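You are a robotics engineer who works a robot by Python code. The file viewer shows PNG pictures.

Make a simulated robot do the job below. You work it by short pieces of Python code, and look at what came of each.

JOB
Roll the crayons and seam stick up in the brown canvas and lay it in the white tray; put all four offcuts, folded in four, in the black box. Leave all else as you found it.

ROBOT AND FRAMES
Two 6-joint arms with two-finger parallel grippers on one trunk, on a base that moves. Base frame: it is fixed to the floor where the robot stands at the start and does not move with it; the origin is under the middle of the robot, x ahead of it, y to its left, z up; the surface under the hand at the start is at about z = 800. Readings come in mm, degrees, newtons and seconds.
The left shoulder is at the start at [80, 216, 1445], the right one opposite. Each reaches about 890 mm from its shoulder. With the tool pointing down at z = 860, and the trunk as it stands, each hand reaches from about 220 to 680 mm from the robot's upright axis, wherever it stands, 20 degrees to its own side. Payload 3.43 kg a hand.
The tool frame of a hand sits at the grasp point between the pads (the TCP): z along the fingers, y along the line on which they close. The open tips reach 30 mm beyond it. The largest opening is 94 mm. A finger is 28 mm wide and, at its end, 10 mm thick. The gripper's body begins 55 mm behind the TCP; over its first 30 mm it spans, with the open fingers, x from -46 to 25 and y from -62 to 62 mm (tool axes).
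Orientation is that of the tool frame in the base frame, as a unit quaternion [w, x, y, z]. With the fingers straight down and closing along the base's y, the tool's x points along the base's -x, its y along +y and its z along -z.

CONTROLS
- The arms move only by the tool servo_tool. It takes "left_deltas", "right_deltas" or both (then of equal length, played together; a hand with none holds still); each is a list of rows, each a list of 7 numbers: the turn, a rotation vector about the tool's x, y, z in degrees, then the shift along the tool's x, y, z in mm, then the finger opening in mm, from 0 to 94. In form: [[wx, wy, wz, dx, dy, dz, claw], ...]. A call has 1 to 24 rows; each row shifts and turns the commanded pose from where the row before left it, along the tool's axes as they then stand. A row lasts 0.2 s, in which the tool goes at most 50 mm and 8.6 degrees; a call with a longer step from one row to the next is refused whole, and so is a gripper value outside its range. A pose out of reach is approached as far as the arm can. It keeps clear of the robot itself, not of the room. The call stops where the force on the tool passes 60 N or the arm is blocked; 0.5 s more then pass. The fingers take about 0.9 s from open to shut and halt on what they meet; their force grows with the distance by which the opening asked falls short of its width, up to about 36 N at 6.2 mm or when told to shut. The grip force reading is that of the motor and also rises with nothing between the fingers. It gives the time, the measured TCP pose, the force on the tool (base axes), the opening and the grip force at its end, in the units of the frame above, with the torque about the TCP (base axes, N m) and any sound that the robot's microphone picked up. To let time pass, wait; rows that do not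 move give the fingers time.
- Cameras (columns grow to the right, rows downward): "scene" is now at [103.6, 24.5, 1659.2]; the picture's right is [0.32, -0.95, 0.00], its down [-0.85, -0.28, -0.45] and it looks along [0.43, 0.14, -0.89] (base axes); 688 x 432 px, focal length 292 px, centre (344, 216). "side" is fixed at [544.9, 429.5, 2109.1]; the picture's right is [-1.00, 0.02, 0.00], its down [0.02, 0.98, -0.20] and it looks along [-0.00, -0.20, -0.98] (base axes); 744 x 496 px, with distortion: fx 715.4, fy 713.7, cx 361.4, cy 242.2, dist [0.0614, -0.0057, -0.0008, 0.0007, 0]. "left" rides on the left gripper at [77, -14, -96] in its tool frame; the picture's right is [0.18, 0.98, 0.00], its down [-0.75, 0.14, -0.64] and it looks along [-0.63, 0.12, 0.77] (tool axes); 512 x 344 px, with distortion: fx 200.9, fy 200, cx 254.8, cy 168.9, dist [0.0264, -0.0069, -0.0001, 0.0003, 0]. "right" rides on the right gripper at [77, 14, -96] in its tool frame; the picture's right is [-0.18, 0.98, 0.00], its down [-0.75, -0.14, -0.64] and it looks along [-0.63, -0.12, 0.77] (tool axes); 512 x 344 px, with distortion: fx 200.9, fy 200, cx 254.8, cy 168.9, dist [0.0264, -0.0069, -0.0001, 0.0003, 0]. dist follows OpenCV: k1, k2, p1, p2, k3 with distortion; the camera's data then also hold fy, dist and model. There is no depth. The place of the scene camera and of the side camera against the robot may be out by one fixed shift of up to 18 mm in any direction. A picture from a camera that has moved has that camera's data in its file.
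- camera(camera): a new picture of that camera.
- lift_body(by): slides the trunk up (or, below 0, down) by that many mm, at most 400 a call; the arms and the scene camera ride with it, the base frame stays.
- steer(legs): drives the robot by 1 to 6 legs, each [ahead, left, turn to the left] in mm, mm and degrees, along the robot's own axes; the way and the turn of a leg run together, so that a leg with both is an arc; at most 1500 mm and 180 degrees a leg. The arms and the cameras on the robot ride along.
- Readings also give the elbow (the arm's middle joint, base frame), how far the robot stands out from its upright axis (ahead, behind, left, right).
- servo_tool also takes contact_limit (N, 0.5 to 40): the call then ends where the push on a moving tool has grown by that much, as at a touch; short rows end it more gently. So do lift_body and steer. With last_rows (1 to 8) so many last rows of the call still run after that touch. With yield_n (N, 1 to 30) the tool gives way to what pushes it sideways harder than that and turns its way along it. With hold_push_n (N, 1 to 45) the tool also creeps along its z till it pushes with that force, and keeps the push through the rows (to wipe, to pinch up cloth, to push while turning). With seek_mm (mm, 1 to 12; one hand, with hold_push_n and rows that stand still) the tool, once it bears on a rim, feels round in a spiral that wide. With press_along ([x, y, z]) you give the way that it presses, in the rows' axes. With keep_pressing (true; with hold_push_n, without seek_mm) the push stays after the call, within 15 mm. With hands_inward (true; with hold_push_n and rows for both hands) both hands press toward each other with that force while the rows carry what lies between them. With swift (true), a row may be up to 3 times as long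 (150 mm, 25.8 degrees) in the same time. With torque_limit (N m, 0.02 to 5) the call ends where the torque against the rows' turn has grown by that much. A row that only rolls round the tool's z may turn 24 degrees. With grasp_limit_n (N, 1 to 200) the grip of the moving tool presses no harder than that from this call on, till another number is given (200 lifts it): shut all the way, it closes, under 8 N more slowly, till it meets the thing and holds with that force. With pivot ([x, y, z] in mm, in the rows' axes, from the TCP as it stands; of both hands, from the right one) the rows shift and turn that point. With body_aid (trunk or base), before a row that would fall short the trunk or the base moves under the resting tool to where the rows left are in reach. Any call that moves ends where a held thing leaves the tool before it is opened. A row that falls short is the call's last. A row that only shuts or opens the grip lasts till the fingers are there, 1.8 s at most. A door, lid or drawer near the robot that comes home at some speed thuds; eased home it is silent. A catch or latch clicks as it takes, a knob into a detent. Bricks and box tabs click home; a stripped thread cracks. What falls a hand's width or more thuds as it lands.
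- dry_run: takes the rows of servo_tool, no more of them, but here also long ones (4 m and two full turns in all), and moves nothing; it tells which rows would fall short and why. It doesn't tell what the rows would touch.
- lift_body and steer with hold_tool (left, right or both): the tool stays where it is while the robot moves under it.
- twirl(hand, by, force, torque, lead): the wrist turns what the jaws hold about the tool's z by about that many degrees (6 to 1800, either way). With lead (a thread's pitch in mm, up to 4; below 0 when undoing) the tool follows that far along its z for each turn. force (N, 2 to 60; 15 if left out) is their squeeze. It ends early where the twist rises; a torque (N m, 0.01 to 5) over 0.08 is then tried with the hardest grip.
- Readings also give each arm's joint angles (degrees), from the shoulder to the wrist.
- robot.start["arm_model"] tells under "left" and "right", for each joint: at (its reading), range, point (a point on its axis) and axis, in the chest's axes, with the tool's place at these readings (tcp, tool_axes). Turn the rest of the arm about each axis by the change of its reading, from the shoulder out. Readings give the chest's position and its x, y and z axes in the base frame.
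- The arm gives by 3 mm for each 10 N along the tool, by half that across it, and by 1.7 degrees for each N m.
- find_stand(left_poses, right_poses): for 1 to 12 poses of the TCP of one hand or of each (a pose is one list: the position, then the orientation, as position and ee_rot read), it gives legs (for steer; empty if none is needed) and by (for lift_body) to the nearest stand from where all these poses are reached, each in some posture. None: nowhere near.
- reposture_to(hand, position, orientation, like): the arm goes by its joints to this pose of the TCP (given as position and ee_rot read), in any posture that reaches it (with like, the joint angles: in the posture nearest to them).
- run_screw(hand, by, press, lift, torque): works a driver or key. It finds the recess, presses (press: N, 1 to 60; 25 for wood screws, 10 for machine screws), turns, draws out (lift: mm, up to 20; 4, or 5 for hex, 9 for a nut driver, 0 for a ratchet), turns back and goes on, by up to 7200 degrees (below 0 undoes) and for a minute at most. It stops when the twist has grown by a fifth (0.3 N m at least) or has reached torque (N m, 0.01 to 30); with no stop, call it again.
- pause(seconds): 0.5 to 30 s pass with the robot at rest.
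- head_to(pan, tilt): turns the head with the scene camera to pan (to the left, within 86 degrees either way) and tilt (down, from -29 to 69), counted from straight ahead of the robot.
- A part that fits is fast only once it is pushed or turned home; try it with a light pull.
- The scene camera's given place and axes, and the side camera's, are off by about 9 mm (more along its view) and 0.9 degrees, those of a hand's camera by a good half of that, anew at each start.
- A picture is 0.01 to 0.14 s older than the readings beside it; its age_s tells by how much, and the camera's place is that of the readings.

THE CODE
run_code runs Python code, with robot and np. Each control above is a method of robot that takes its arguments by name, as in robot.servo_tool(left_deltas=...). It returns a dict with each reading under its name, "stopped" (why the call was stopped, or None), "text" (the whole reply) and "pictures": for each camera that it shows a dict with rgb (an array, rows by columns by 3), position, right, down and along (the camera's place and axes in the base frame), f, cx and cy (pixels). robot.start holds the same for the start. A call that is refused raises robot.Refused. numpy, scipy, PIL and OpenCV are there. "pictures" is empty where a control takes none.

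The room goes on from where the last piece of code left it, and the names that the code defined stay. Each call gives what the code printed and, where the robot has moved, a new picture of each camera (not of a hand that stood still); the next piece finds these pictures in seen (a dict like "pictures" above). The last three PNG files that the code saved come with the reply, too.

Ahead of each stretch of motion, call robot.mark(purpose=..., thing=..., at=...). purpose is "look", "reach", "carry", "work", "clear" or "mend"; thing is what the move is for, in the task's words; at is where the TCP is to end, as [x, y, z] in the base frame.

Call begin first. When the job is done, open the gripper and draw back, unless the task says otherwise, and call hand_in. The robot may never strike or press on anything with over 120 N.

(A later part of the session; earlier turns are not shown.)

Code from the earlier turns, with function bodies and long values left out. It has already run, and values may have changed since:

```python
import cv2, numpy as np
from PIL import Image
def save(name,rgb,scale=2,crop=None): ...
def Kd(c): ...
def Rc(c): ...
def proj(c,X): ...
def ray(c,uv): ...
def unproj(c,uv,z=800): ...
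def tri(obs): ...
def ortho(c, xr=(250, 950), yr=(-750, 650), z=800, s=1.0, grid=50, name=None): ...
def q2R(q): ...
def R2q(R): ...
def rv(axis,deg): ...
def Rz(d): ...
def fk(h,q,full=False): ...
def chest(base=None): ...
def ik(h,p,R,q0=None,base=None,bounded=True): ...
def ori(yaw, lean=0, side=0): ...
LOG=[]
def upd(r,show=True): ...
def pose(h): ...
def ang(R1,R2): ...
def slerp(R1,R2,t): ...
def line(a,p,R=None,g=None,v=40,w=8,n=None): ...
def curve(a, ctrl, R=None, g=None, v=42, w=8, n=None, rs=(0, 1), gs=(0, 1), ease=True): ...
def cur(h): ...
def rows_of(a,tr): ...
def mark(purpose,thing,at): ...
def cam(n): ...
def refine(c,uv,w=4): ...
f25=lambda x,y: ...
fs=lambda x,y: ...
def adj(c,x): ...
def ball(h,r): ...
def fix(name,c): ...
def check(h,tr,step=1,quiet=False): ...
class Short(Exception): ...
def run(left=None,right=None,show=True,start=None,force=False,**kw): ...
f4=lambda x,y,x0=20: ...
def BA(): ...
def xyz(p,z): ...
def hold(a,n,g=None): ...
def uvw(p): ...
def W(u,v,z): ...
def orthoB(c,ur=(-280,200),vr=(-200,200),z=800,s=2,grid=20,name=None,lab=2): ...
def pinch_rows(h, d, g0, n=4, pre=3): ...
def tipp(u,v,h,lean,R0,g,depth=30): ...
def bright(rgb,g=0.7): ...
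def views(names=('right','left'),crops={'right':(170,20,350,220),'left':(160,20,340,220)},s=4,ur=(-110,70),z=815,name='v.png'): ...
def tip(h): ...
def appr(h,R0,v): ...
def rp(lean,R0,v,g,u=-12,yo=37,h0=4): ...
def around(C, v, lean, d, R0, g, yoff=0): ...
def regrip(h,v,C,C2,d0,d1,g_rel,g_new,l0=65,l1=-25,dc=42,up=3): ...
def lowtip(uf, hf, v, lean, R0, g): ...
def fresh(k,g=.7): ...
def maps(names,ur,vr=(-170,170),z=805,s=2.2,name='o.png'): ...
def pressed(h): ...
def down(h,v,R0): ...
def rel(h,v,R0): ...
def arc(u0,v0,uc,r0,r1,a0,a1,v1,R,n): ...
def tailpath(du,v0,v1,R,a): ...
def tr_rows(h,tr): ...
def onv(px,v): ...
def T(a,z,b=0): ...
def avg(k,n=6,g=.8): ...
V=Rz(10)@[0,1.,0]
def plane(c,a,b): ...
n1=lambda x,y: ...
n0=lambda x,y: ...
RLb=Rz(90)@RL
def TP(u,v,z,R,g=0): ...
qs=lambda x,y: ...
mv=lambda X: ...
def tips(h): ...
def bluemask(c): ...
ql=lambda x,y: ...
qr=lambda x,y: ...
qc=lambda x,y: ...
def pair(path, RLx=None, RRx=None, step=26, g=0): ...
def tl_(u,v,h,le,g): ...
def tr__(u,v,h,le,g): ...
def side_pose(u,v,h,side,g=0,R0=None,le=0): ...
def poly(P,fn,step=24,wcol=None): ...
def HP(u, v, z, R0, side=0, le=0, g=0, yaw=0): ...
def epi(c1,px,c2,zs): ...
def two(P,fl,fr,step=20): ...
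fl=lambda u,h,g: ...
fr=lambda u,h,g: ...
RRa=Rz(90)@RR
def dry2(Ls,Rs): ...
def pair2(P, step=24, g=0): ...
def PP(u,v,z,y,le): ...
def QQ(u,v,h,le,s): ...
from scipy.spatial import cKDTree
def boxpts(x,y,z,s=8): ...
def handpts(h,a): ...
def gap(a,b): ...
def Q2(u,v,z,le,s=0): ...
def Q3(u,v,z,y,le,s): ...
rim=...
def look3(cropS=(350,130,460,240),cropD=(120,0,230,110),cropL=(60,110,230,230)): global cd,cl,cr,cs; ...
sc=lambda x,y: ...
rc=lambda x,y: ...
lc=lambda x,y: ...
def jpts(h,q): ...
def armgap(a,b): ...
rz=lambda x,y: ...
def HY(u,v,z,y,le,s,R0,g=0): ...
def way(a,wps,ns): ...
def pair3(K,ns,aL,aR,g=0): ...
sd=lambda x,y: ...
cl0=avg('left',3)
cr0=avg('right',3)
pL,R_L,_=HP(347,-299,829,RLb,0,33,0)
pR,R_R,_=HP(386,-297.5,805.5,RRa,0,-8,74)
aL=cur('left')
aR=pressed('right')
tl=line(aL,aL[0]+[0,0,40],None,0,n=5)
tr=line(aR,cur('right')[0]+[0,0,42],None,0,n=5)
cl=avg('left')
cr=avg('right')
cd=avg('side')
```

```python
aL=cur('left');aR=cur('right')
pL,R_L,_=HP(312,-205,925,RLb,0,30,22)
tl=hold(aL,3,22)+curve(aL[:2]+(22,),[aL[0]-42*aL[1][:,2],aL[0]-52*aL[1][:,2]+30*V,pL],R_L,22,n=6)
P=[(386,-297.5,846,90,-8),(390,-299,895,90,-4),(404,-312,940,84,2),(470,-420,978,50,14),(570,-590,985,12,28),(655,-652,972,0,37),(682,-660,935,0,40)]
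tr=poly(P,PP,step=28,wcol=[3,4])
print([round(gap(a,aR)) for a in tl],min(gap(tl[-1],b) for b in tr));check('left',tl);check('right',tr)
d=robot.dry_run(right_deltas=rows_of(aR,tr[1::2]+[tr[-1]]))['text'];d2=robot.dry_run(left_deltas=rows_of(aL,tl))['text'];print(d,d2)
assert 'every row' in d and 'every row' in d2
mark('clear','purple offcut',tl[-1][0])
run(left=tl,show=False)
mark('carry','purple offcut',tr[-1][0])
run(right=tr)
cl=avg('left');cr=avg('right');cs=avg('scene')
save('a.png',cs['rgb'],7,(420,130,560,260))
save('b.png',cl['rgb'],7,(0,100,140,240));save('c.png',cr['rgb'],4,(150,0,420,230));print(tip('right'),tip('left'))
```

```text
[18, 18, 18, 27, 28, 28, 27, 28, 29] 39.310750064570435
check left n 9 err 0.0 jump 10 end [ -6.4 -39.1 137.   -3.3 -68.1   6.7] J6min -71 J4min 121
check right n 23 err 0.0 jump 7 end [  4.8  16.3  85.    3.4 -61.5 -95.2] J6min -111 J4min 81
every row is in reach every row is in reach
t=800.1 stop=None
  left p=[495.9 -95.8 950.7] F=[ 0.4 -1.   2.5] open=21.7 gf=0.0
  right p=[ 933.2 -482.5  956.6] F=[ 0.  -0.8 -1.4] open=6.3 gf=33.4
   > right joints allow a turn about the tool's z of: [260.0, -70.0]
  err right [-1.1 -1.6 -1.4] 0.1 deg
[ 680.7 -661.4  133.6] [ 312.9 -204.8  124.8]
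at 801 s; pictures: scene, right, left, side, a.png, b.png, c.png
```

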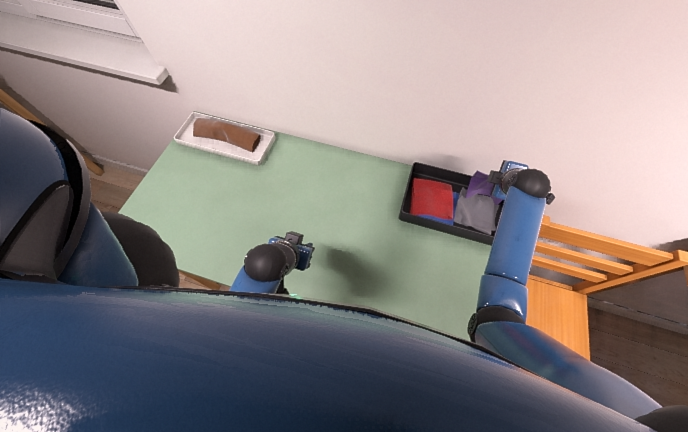

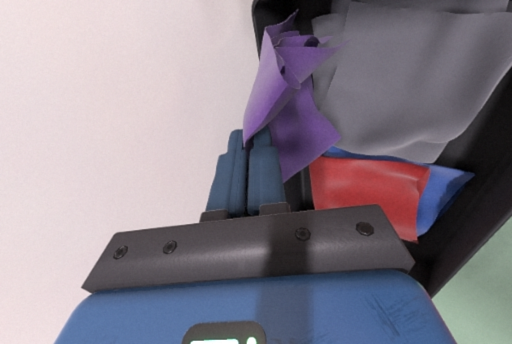

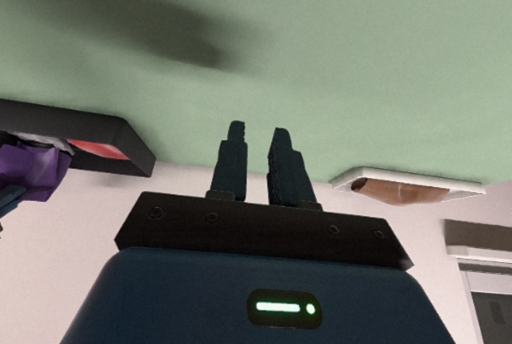

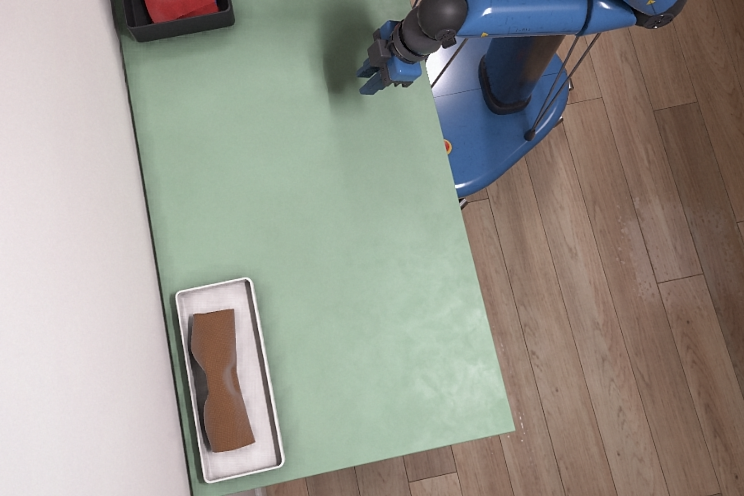

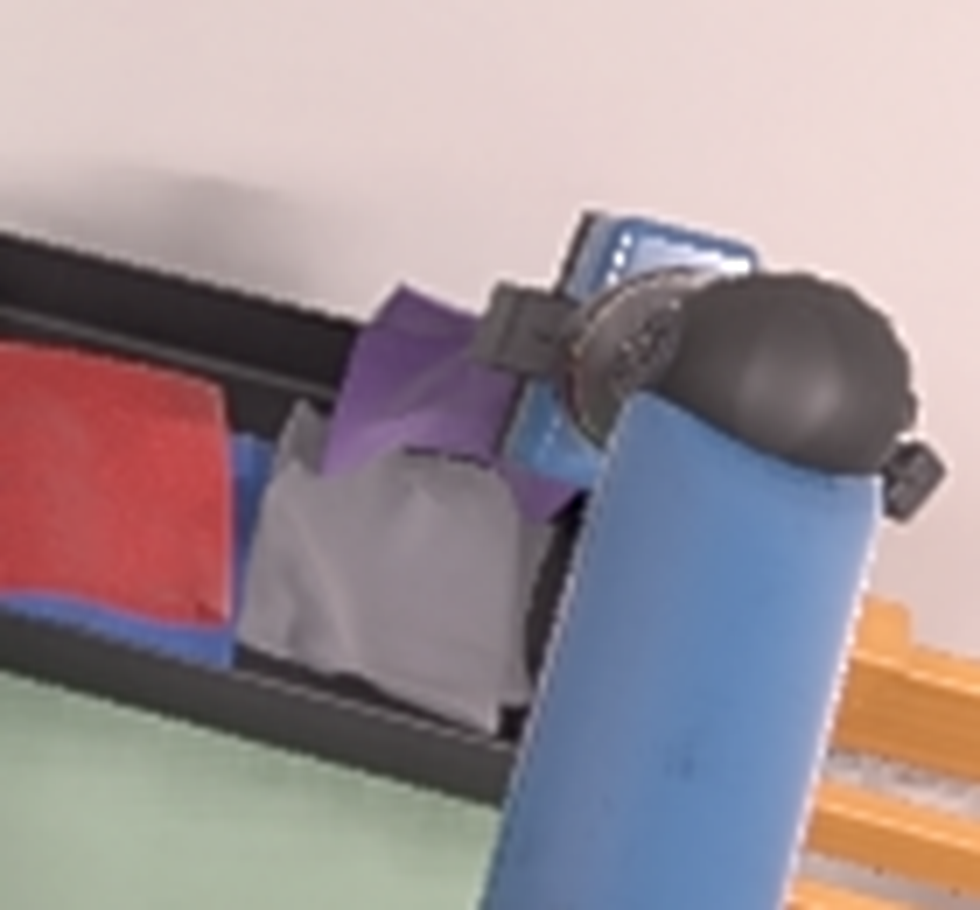

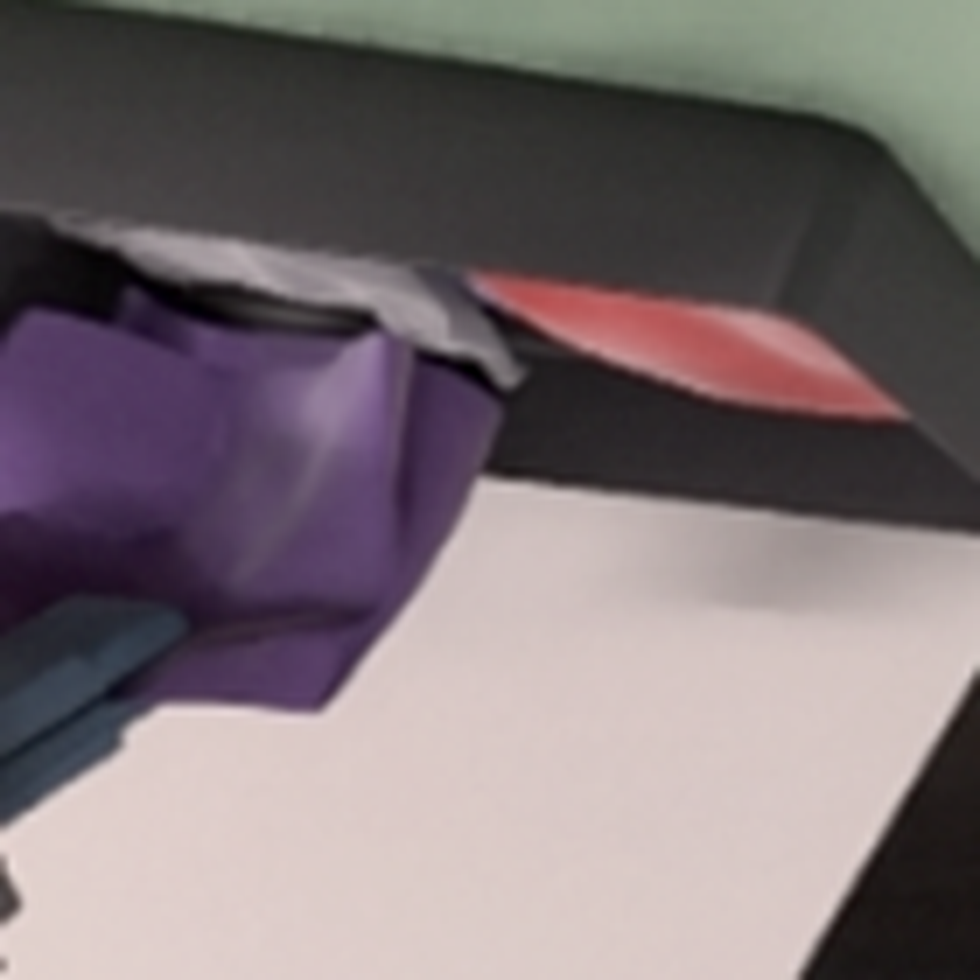

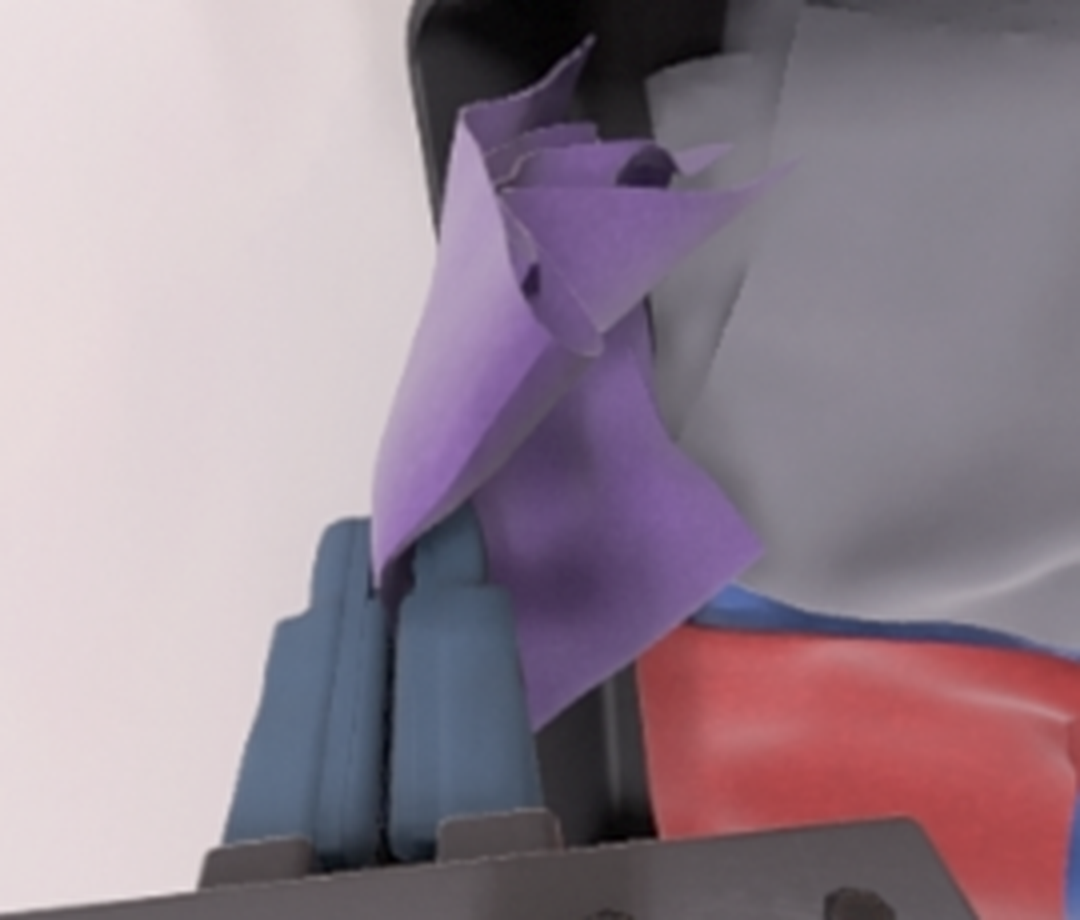

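```python
for nm,obs in (('A',[(cr,(340.8,136.5)),(cs,(466,197.4)),(cl,(54.5,146))]),('near corner',[(cr,(349.5,39.5)),(cs,(497.8,204)),(cl,(4.5,143.8))]),('near corner2',[(cr,(349.5,39.5)),(cs,(497.8,204))]),('apex',[(cs,(477.2,170.4)),(cl,(45.5,201))])):
    X,e=tri(obs);print(nm,uvw(X),e)
# chair post from the earlier right-hand picture
L=[L for L in LOG if abs(L.get('clock',0)-712.7)<.2][-1];p=np.array(L['right_position']);R=q2R(L['right_ee_rot']);p1,R1=pose('right')
co=dict(cr);T=R@R1.T
co['position']=p+T@(np.array(cr['position'])-p1)
for k in('right','down','along'): co[k]=T@np.array(cr[k])
for a_,b_ in (((31,129),(541,215)),((10,108),(549,217)),((10,108),(541,215)),((31,129),(549,217))):
    X,e=tri([(co,a_),(cs,b_)]);print(uvw(X),e)
save('a.png',cs['rgb'],8,(490,190,600,290))
```

```text
A [[ 653.  -616.5  833.2]] [array([-1.7, -0.8]), array([-0.8,  0.4]), array([-0.9,  0.3])]
near corner [[ 650.7 -708.3  844.6]] [array([-3.8, -2.3]), array([-1.6,  0.4]), array([-2.2,  0.3])]
near corner2 [[ 644.2 -708.5  856.5]] [array([-1.2,  0.8]), array([0.1, 0.3])]
apex [[ 674.9 -603.6  950.4]] [array([-0.5, -0.7]), array([-1.4, -0.6])]
[[ 661.7 -844.2  839.8]] [array([-2.2, -2.2]), array([-0.1, -1. ])]
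[[ 678.9 -891.9  797. ]] [array([3.9, 6.5]), array([-0.5,  2.7])]
[[ 639.8 -838.3  848.2]] [array([5.4, 9.4]), array([-0.6,  3.3])]
[[ 700.8 -894.3  793. ]] [array([-4.9, -4.5]), array([-0.4, -2.3])]
at 801 s; pictures: a.png
```

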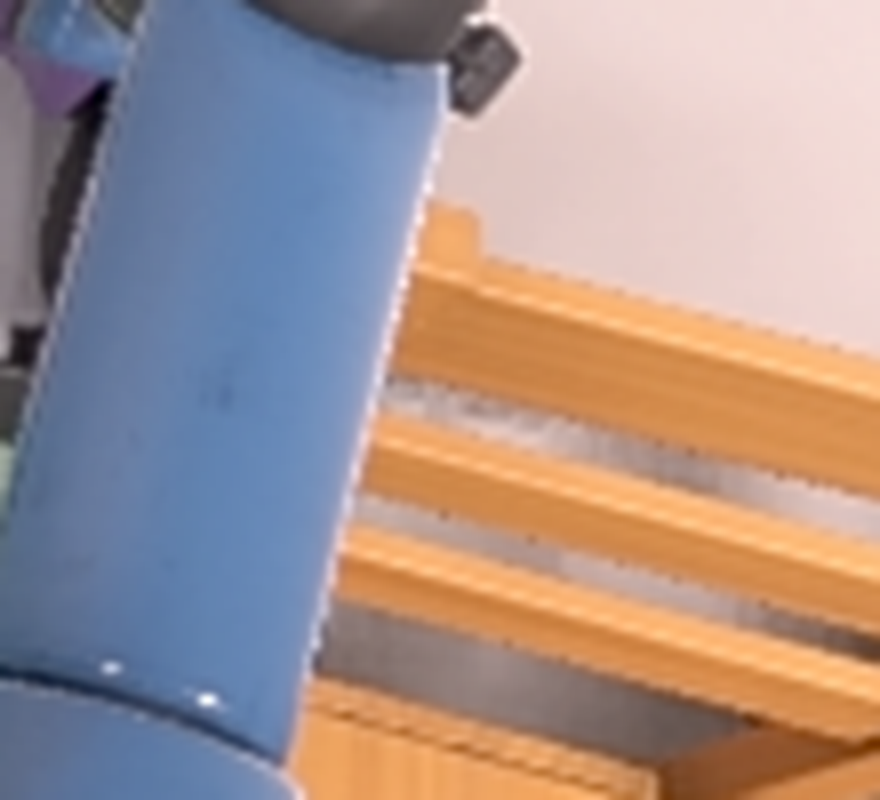

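```python
P1=[(681,-661,934,0,40,0),(668,-672,972,-12,35,6),(645,-730,982,-55,18,20),(628,-788,975,-88,6,24),(626,-794,926,-90,4,24)]
P2=[(626,-794,926,-90,4,24),(626,-762,906,-90,4,30),(626,-726,890,-90,4,36),(626,-692,876,-90,5,38)]
P3=[(626,-692,876,-90,5,38),(626,-660,850,-90,7,37),(626,-630,830,-90,8,35)]
t1=poly(P1,Q3,step=26,wcol=[3,4,5]);t2=poly(P2,Q3,step=13,wcol=[3,4,5]);t3=poly(P3,Q3,step=13,wcol=[3,4,5])
check('right',t1+t2+t3)
d=robot.dry_run(right_deltas=rows_of(cur('right'),(t1+t2+t3)[1::2]+[t3[-1]]))['text'];print(d)
print([round(cKDTree(rim).query(uvw(handpts('right',a)))[0].min()) for a in t1+t2+t3])
assert 'every row' in d
mark('carry','purple offcut',t2[-1][0])
run(right=t1,show=False);run(right=t2)
cl=avg('left');cr=avg('right');cs=avg('scene')
save('a.png',cs['rgb'],7,(420,130,560,260))
save('b.png',cl['rgb'],7,(0,100,140,240));save('c.png',cr['rgb'],2);print(tip('right'))
```

```text
check right n 38 err 0.0 jump 5 end [-13.6  38.   32.1 -37.1 -75.4  27.7] J6min -97 J4min 32
every row is in reach
[96, 106, 114, 117, 116, 115, 115, 114, 114, 114, 114, 114, 115, 115, 114, 113, 112, 112, 113, 113, 114, 94, 73, 62, 50, 40, 32, 29, 30, 33, 36, 42, 47, 55, 48, 42, 35, 29]
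t=808.1 stop=None
  left p=[496.1 -95.6 950.6] F=[-0.7 -1.2  2.8] open=21.7 gf=0.1
  right p=[ 898.7 -500.7  899.3] F=[ 0.2 -0.7 -3.5] open=6.1 gf=33.6
   > right joints allow a turn about the tool's z of: [150.0, -180.0]
  err right [ 0.3  0.3 -0.3] 0.1 deg
[ 626.4 -691.8   75.8]
at 809 s; pictures: scene, right, side, a.png, b.png, c.png
```

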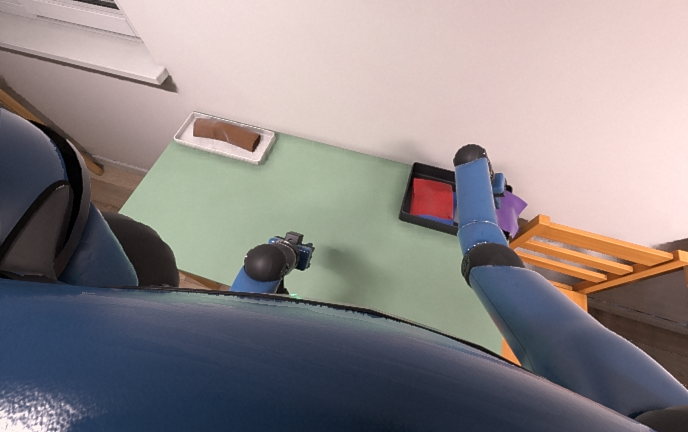

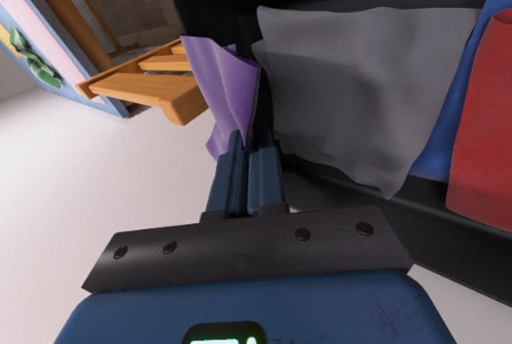

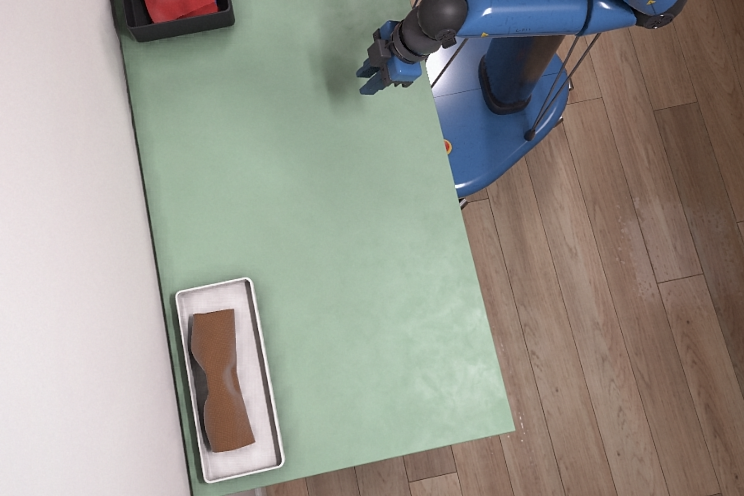

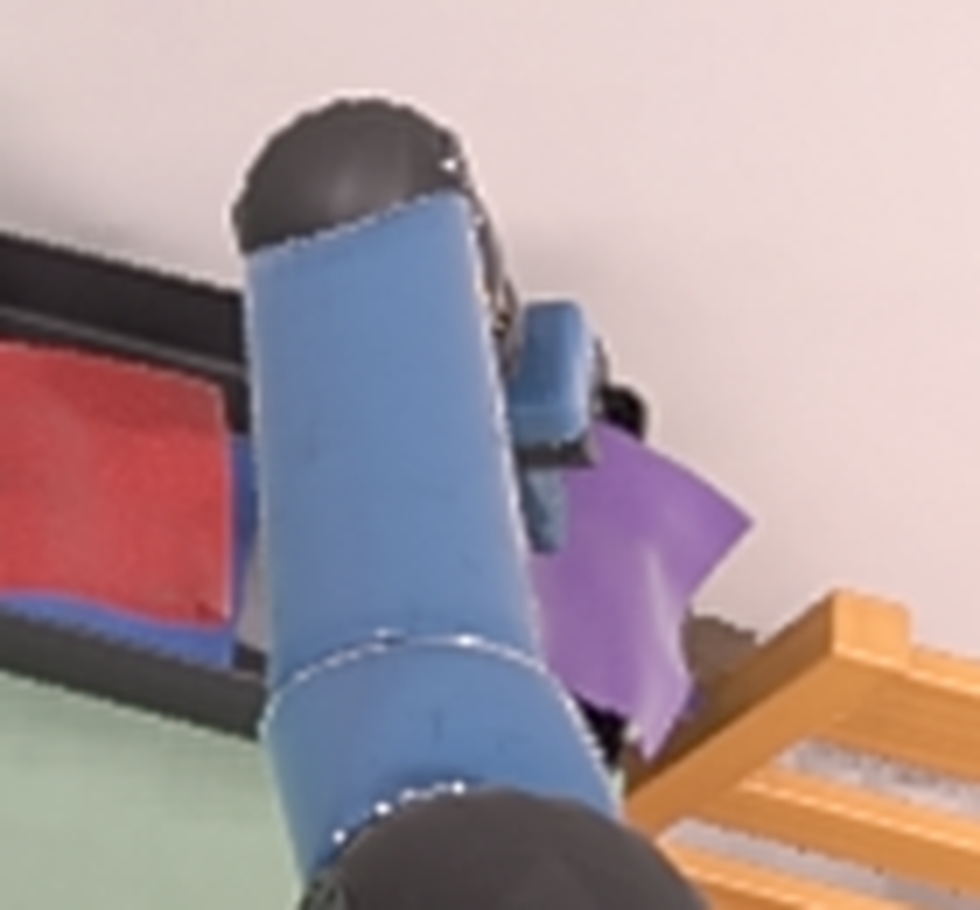

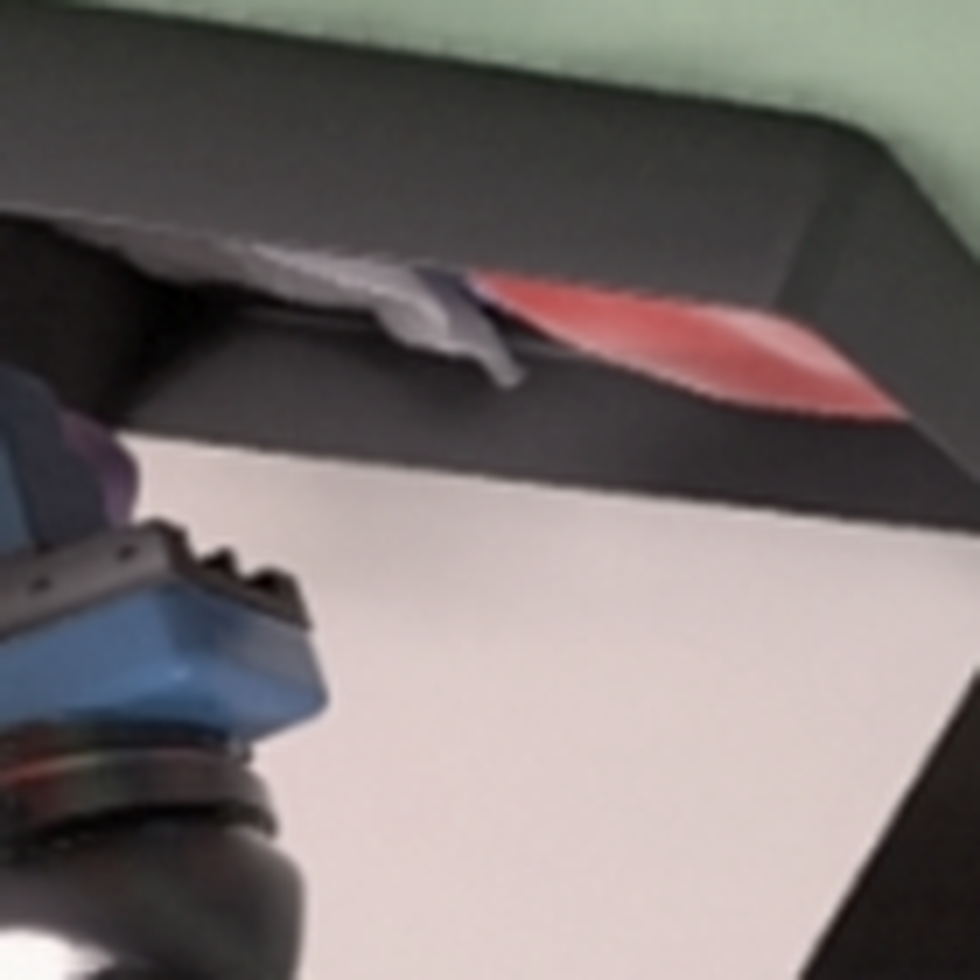

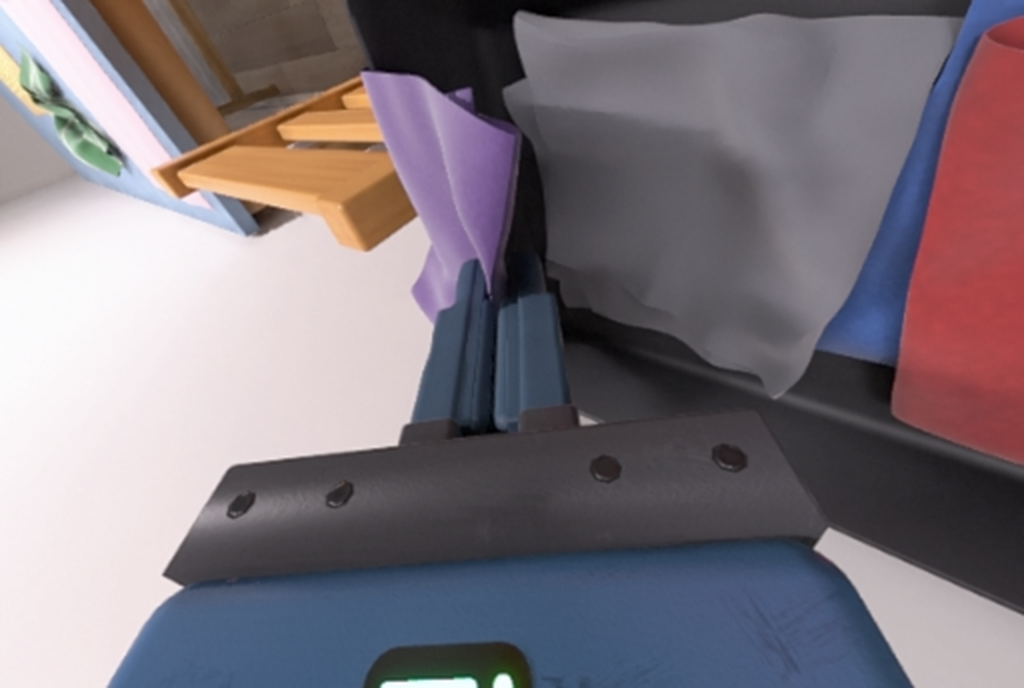

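```python
P3=[(626,-692,876,-90,5,38),(627,-660,850,-90,7,37),(628,-634,834,-90,8,36),(628,-617,829,-90,8,35)]
t3=poly(P3,Q3,step=12,wcol=[3,4,5])
d=robot.dry_run(right_deltas=rows_of(cur('right'),t3))['text'];print(d,[round(cKDTree(rim).query(uvw(handpts('right',a)))[0].min()) for a in t3])
assert 'every row' in d
mark('carry','purple offcut',t3[-1][0])
run(right=t3)
cl=avg('left');cr=avg('right');cs=avg('scene')
save('a.png',cs['rgb'],7,(400,130,540,260))
save('c.png',cr['rgb'],2);print(tip('right'))
```

```text
every row is in reach [46, 53, 52, 45, 39, 33, 29, 27]
t=810.6 stop=None
  left p=[496.  -95.6 950.6] F=[-0.7 -1.3  2.7] open=21.7 gf=0.1
  right p=[ 886.  -428.7  853.8] F=[ 2.  -0.2 -0.7] open=6.1 gf=33.4
   > right joints allow a turn about the tool's z of: [140.0, -200.0]
  err right [-0.2 -0.5  0.5] 0.3 deg
[ 627.5 -617.4   29.4]
at 811 s; pictures: scene, right, side, a.png, c.png
```

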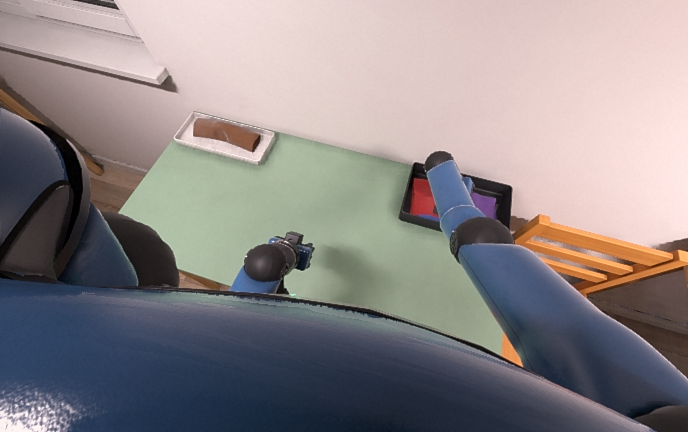

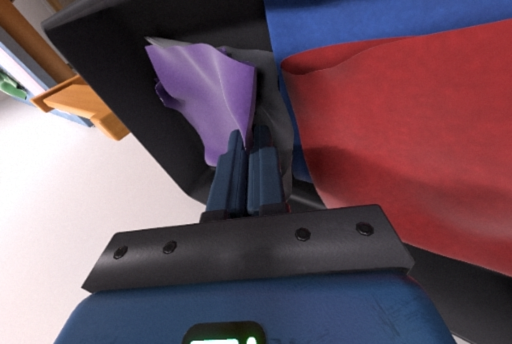

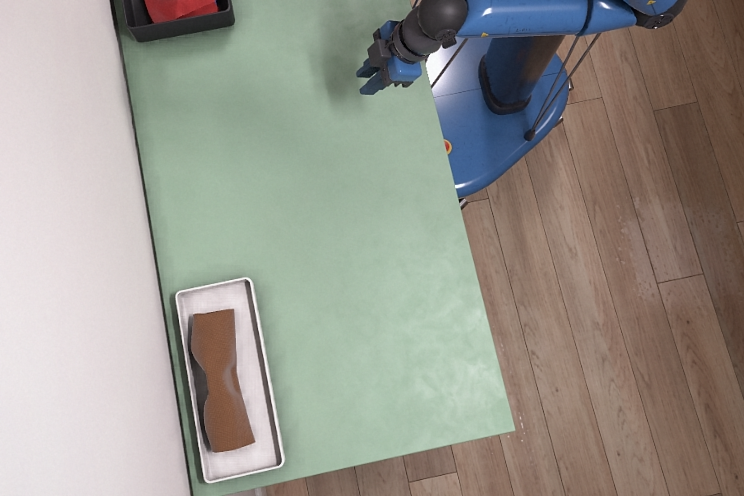

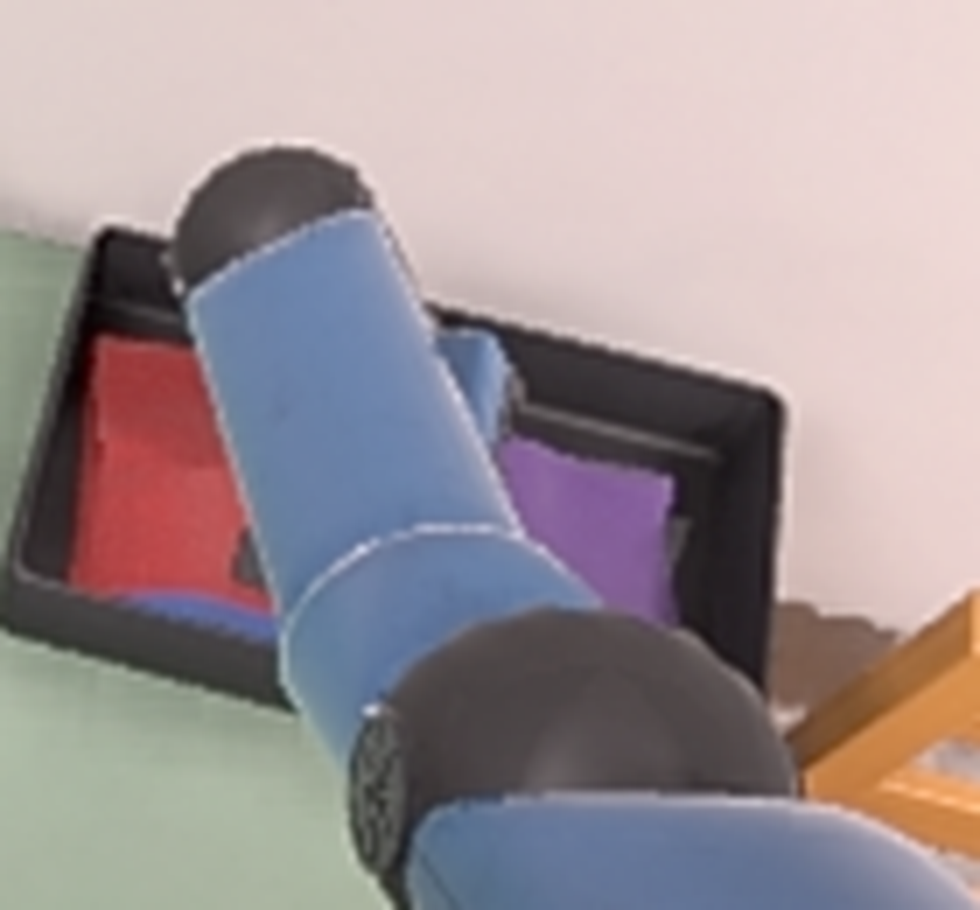

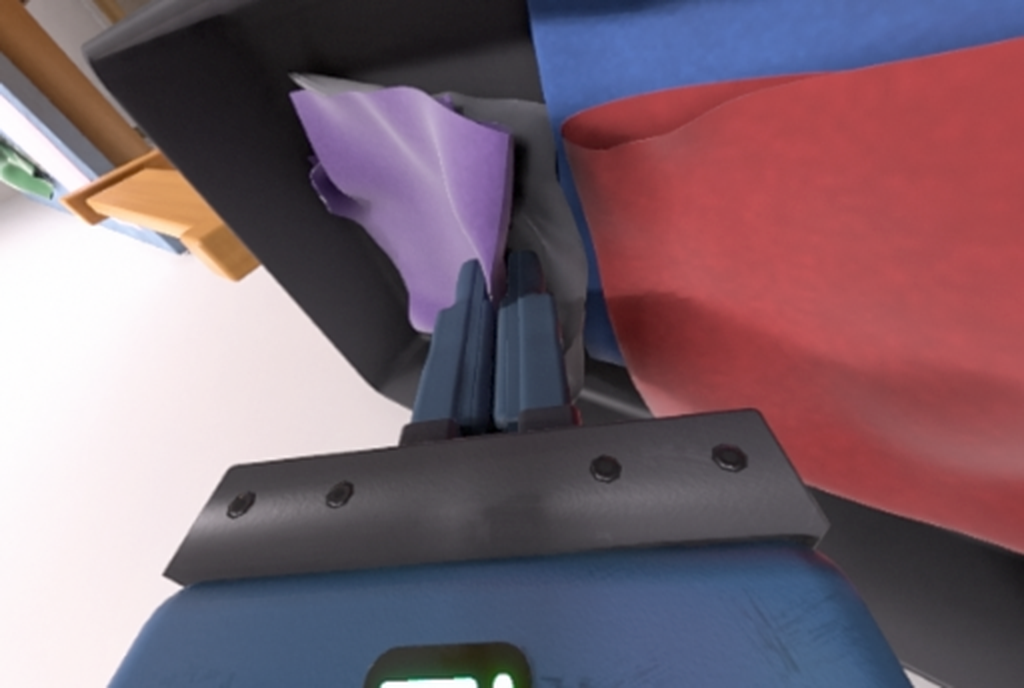

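```python
a=cur('right')
P2=[(628,-617,829,-90,8,35),(626,-600,844,-90,8,34),(620,-586,872,-90,10,28),(600,-590,915,-88,12,16),(565,-615,950,-85,10,4)]
t2=[(p,R,22) for p,R,g in poly(P2,Q3,step=18,wcol=[3,4,5])]
t2=hold(a,4,22)+t2
print([round(cKDTree(rim).query(uvw(handpts('right',a)))[0].min()) for a in t2])
d=robot.dry_run(right_deltas=rows_of(cur('right'),t2))['text'];print(d)
assert 'every row' in d
mark('clear','purple offcut',t2[-1][0])
run(right=t2)
cl=avg('left');cr=avg('right',8);cs=avg('scene')
save('a.png',cr['rgb'],5,(100,0,380,180))
Image.fromarray(np.hstack([orthoB(c,(520,740),(-760,-550),z=820,s=3,grid=10,lab=4) for c in (cr,cs)])).save('b.png')
save('c.png',cl['rgb'],7,(0,100,160,190))
```

```text
[28, 28, 28, 28, 40, 57, 76, 75, 72, 74, 75, 80, 88]
every row is in reach
t=814.2 stop=None
  left p=[496.  -95.9 950.7] F=[-0.5 -1.4  2. ] open=21.7 gf=0.0
  right p=[ 824.6 -452.4  979.6] F=[2.4 0.9 0.4] open=22.0 gf=0.1
   > right joints allow a turn about the tool's z of: [170.0, -170.0]
  err right [-0.1 -0.   0.1] 0.2 deg
at 814 s; pictures: scene, right, side, a.png, b.png, c.png
```

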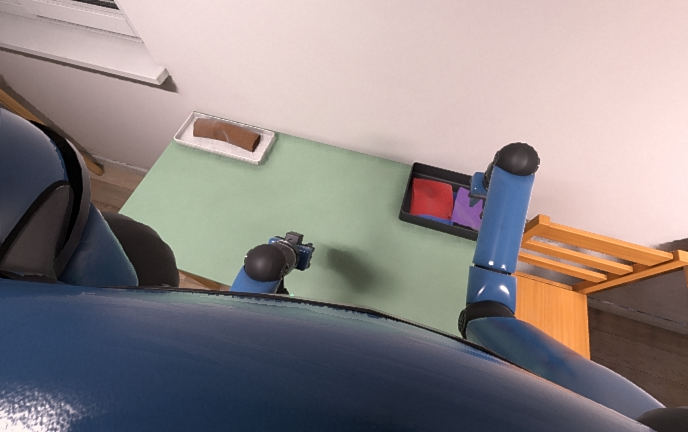

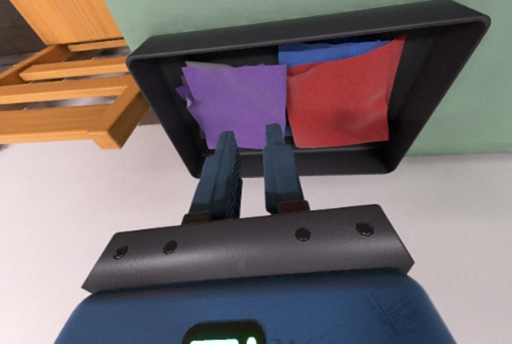

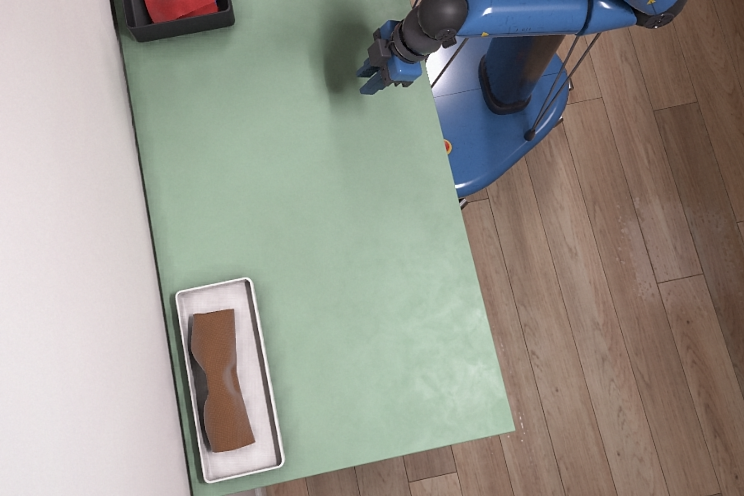

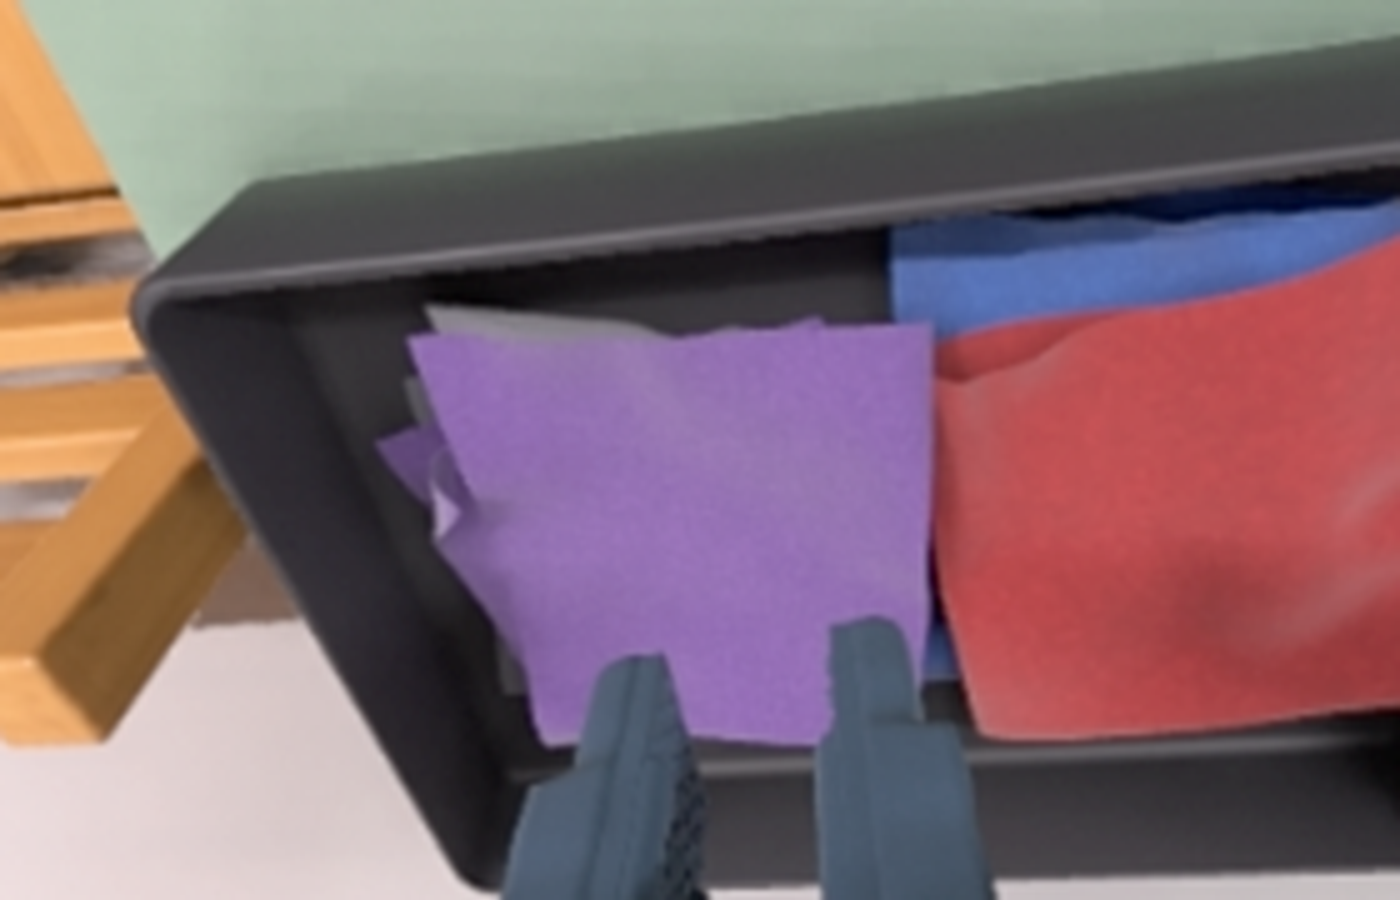

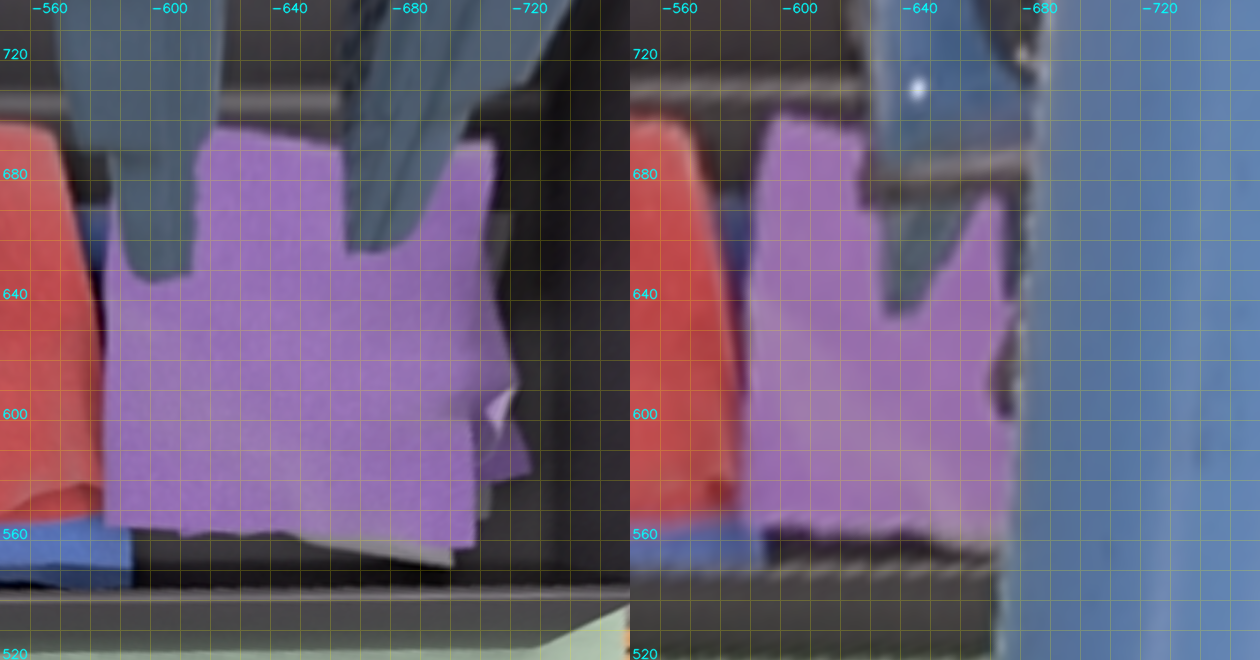

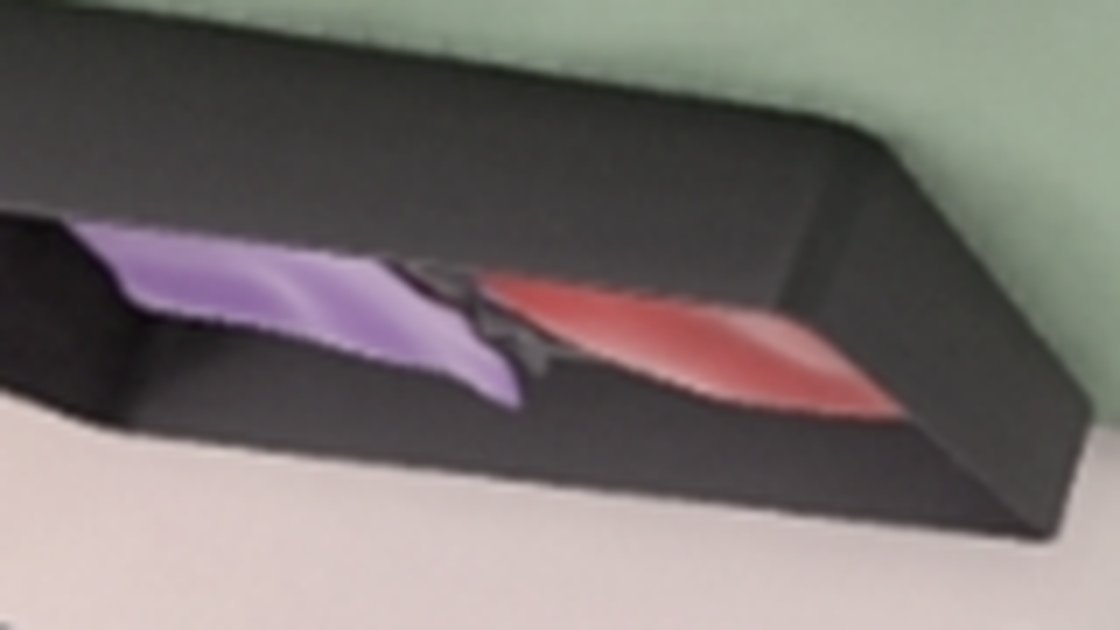

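```python
cr=avg('right',12,.9);cd=avg('side',8)
save('a.png',cr['rgb'],14,(165,50,245,125))
save('b.png',cd['rgb'],5,(160,268,300,492))
cs=avg('scene',8);save('c.png',cs['rgb'],9,(165,100,285,175))
```

```text
at 814 s; pictures: a.png, b.png, c.png
```

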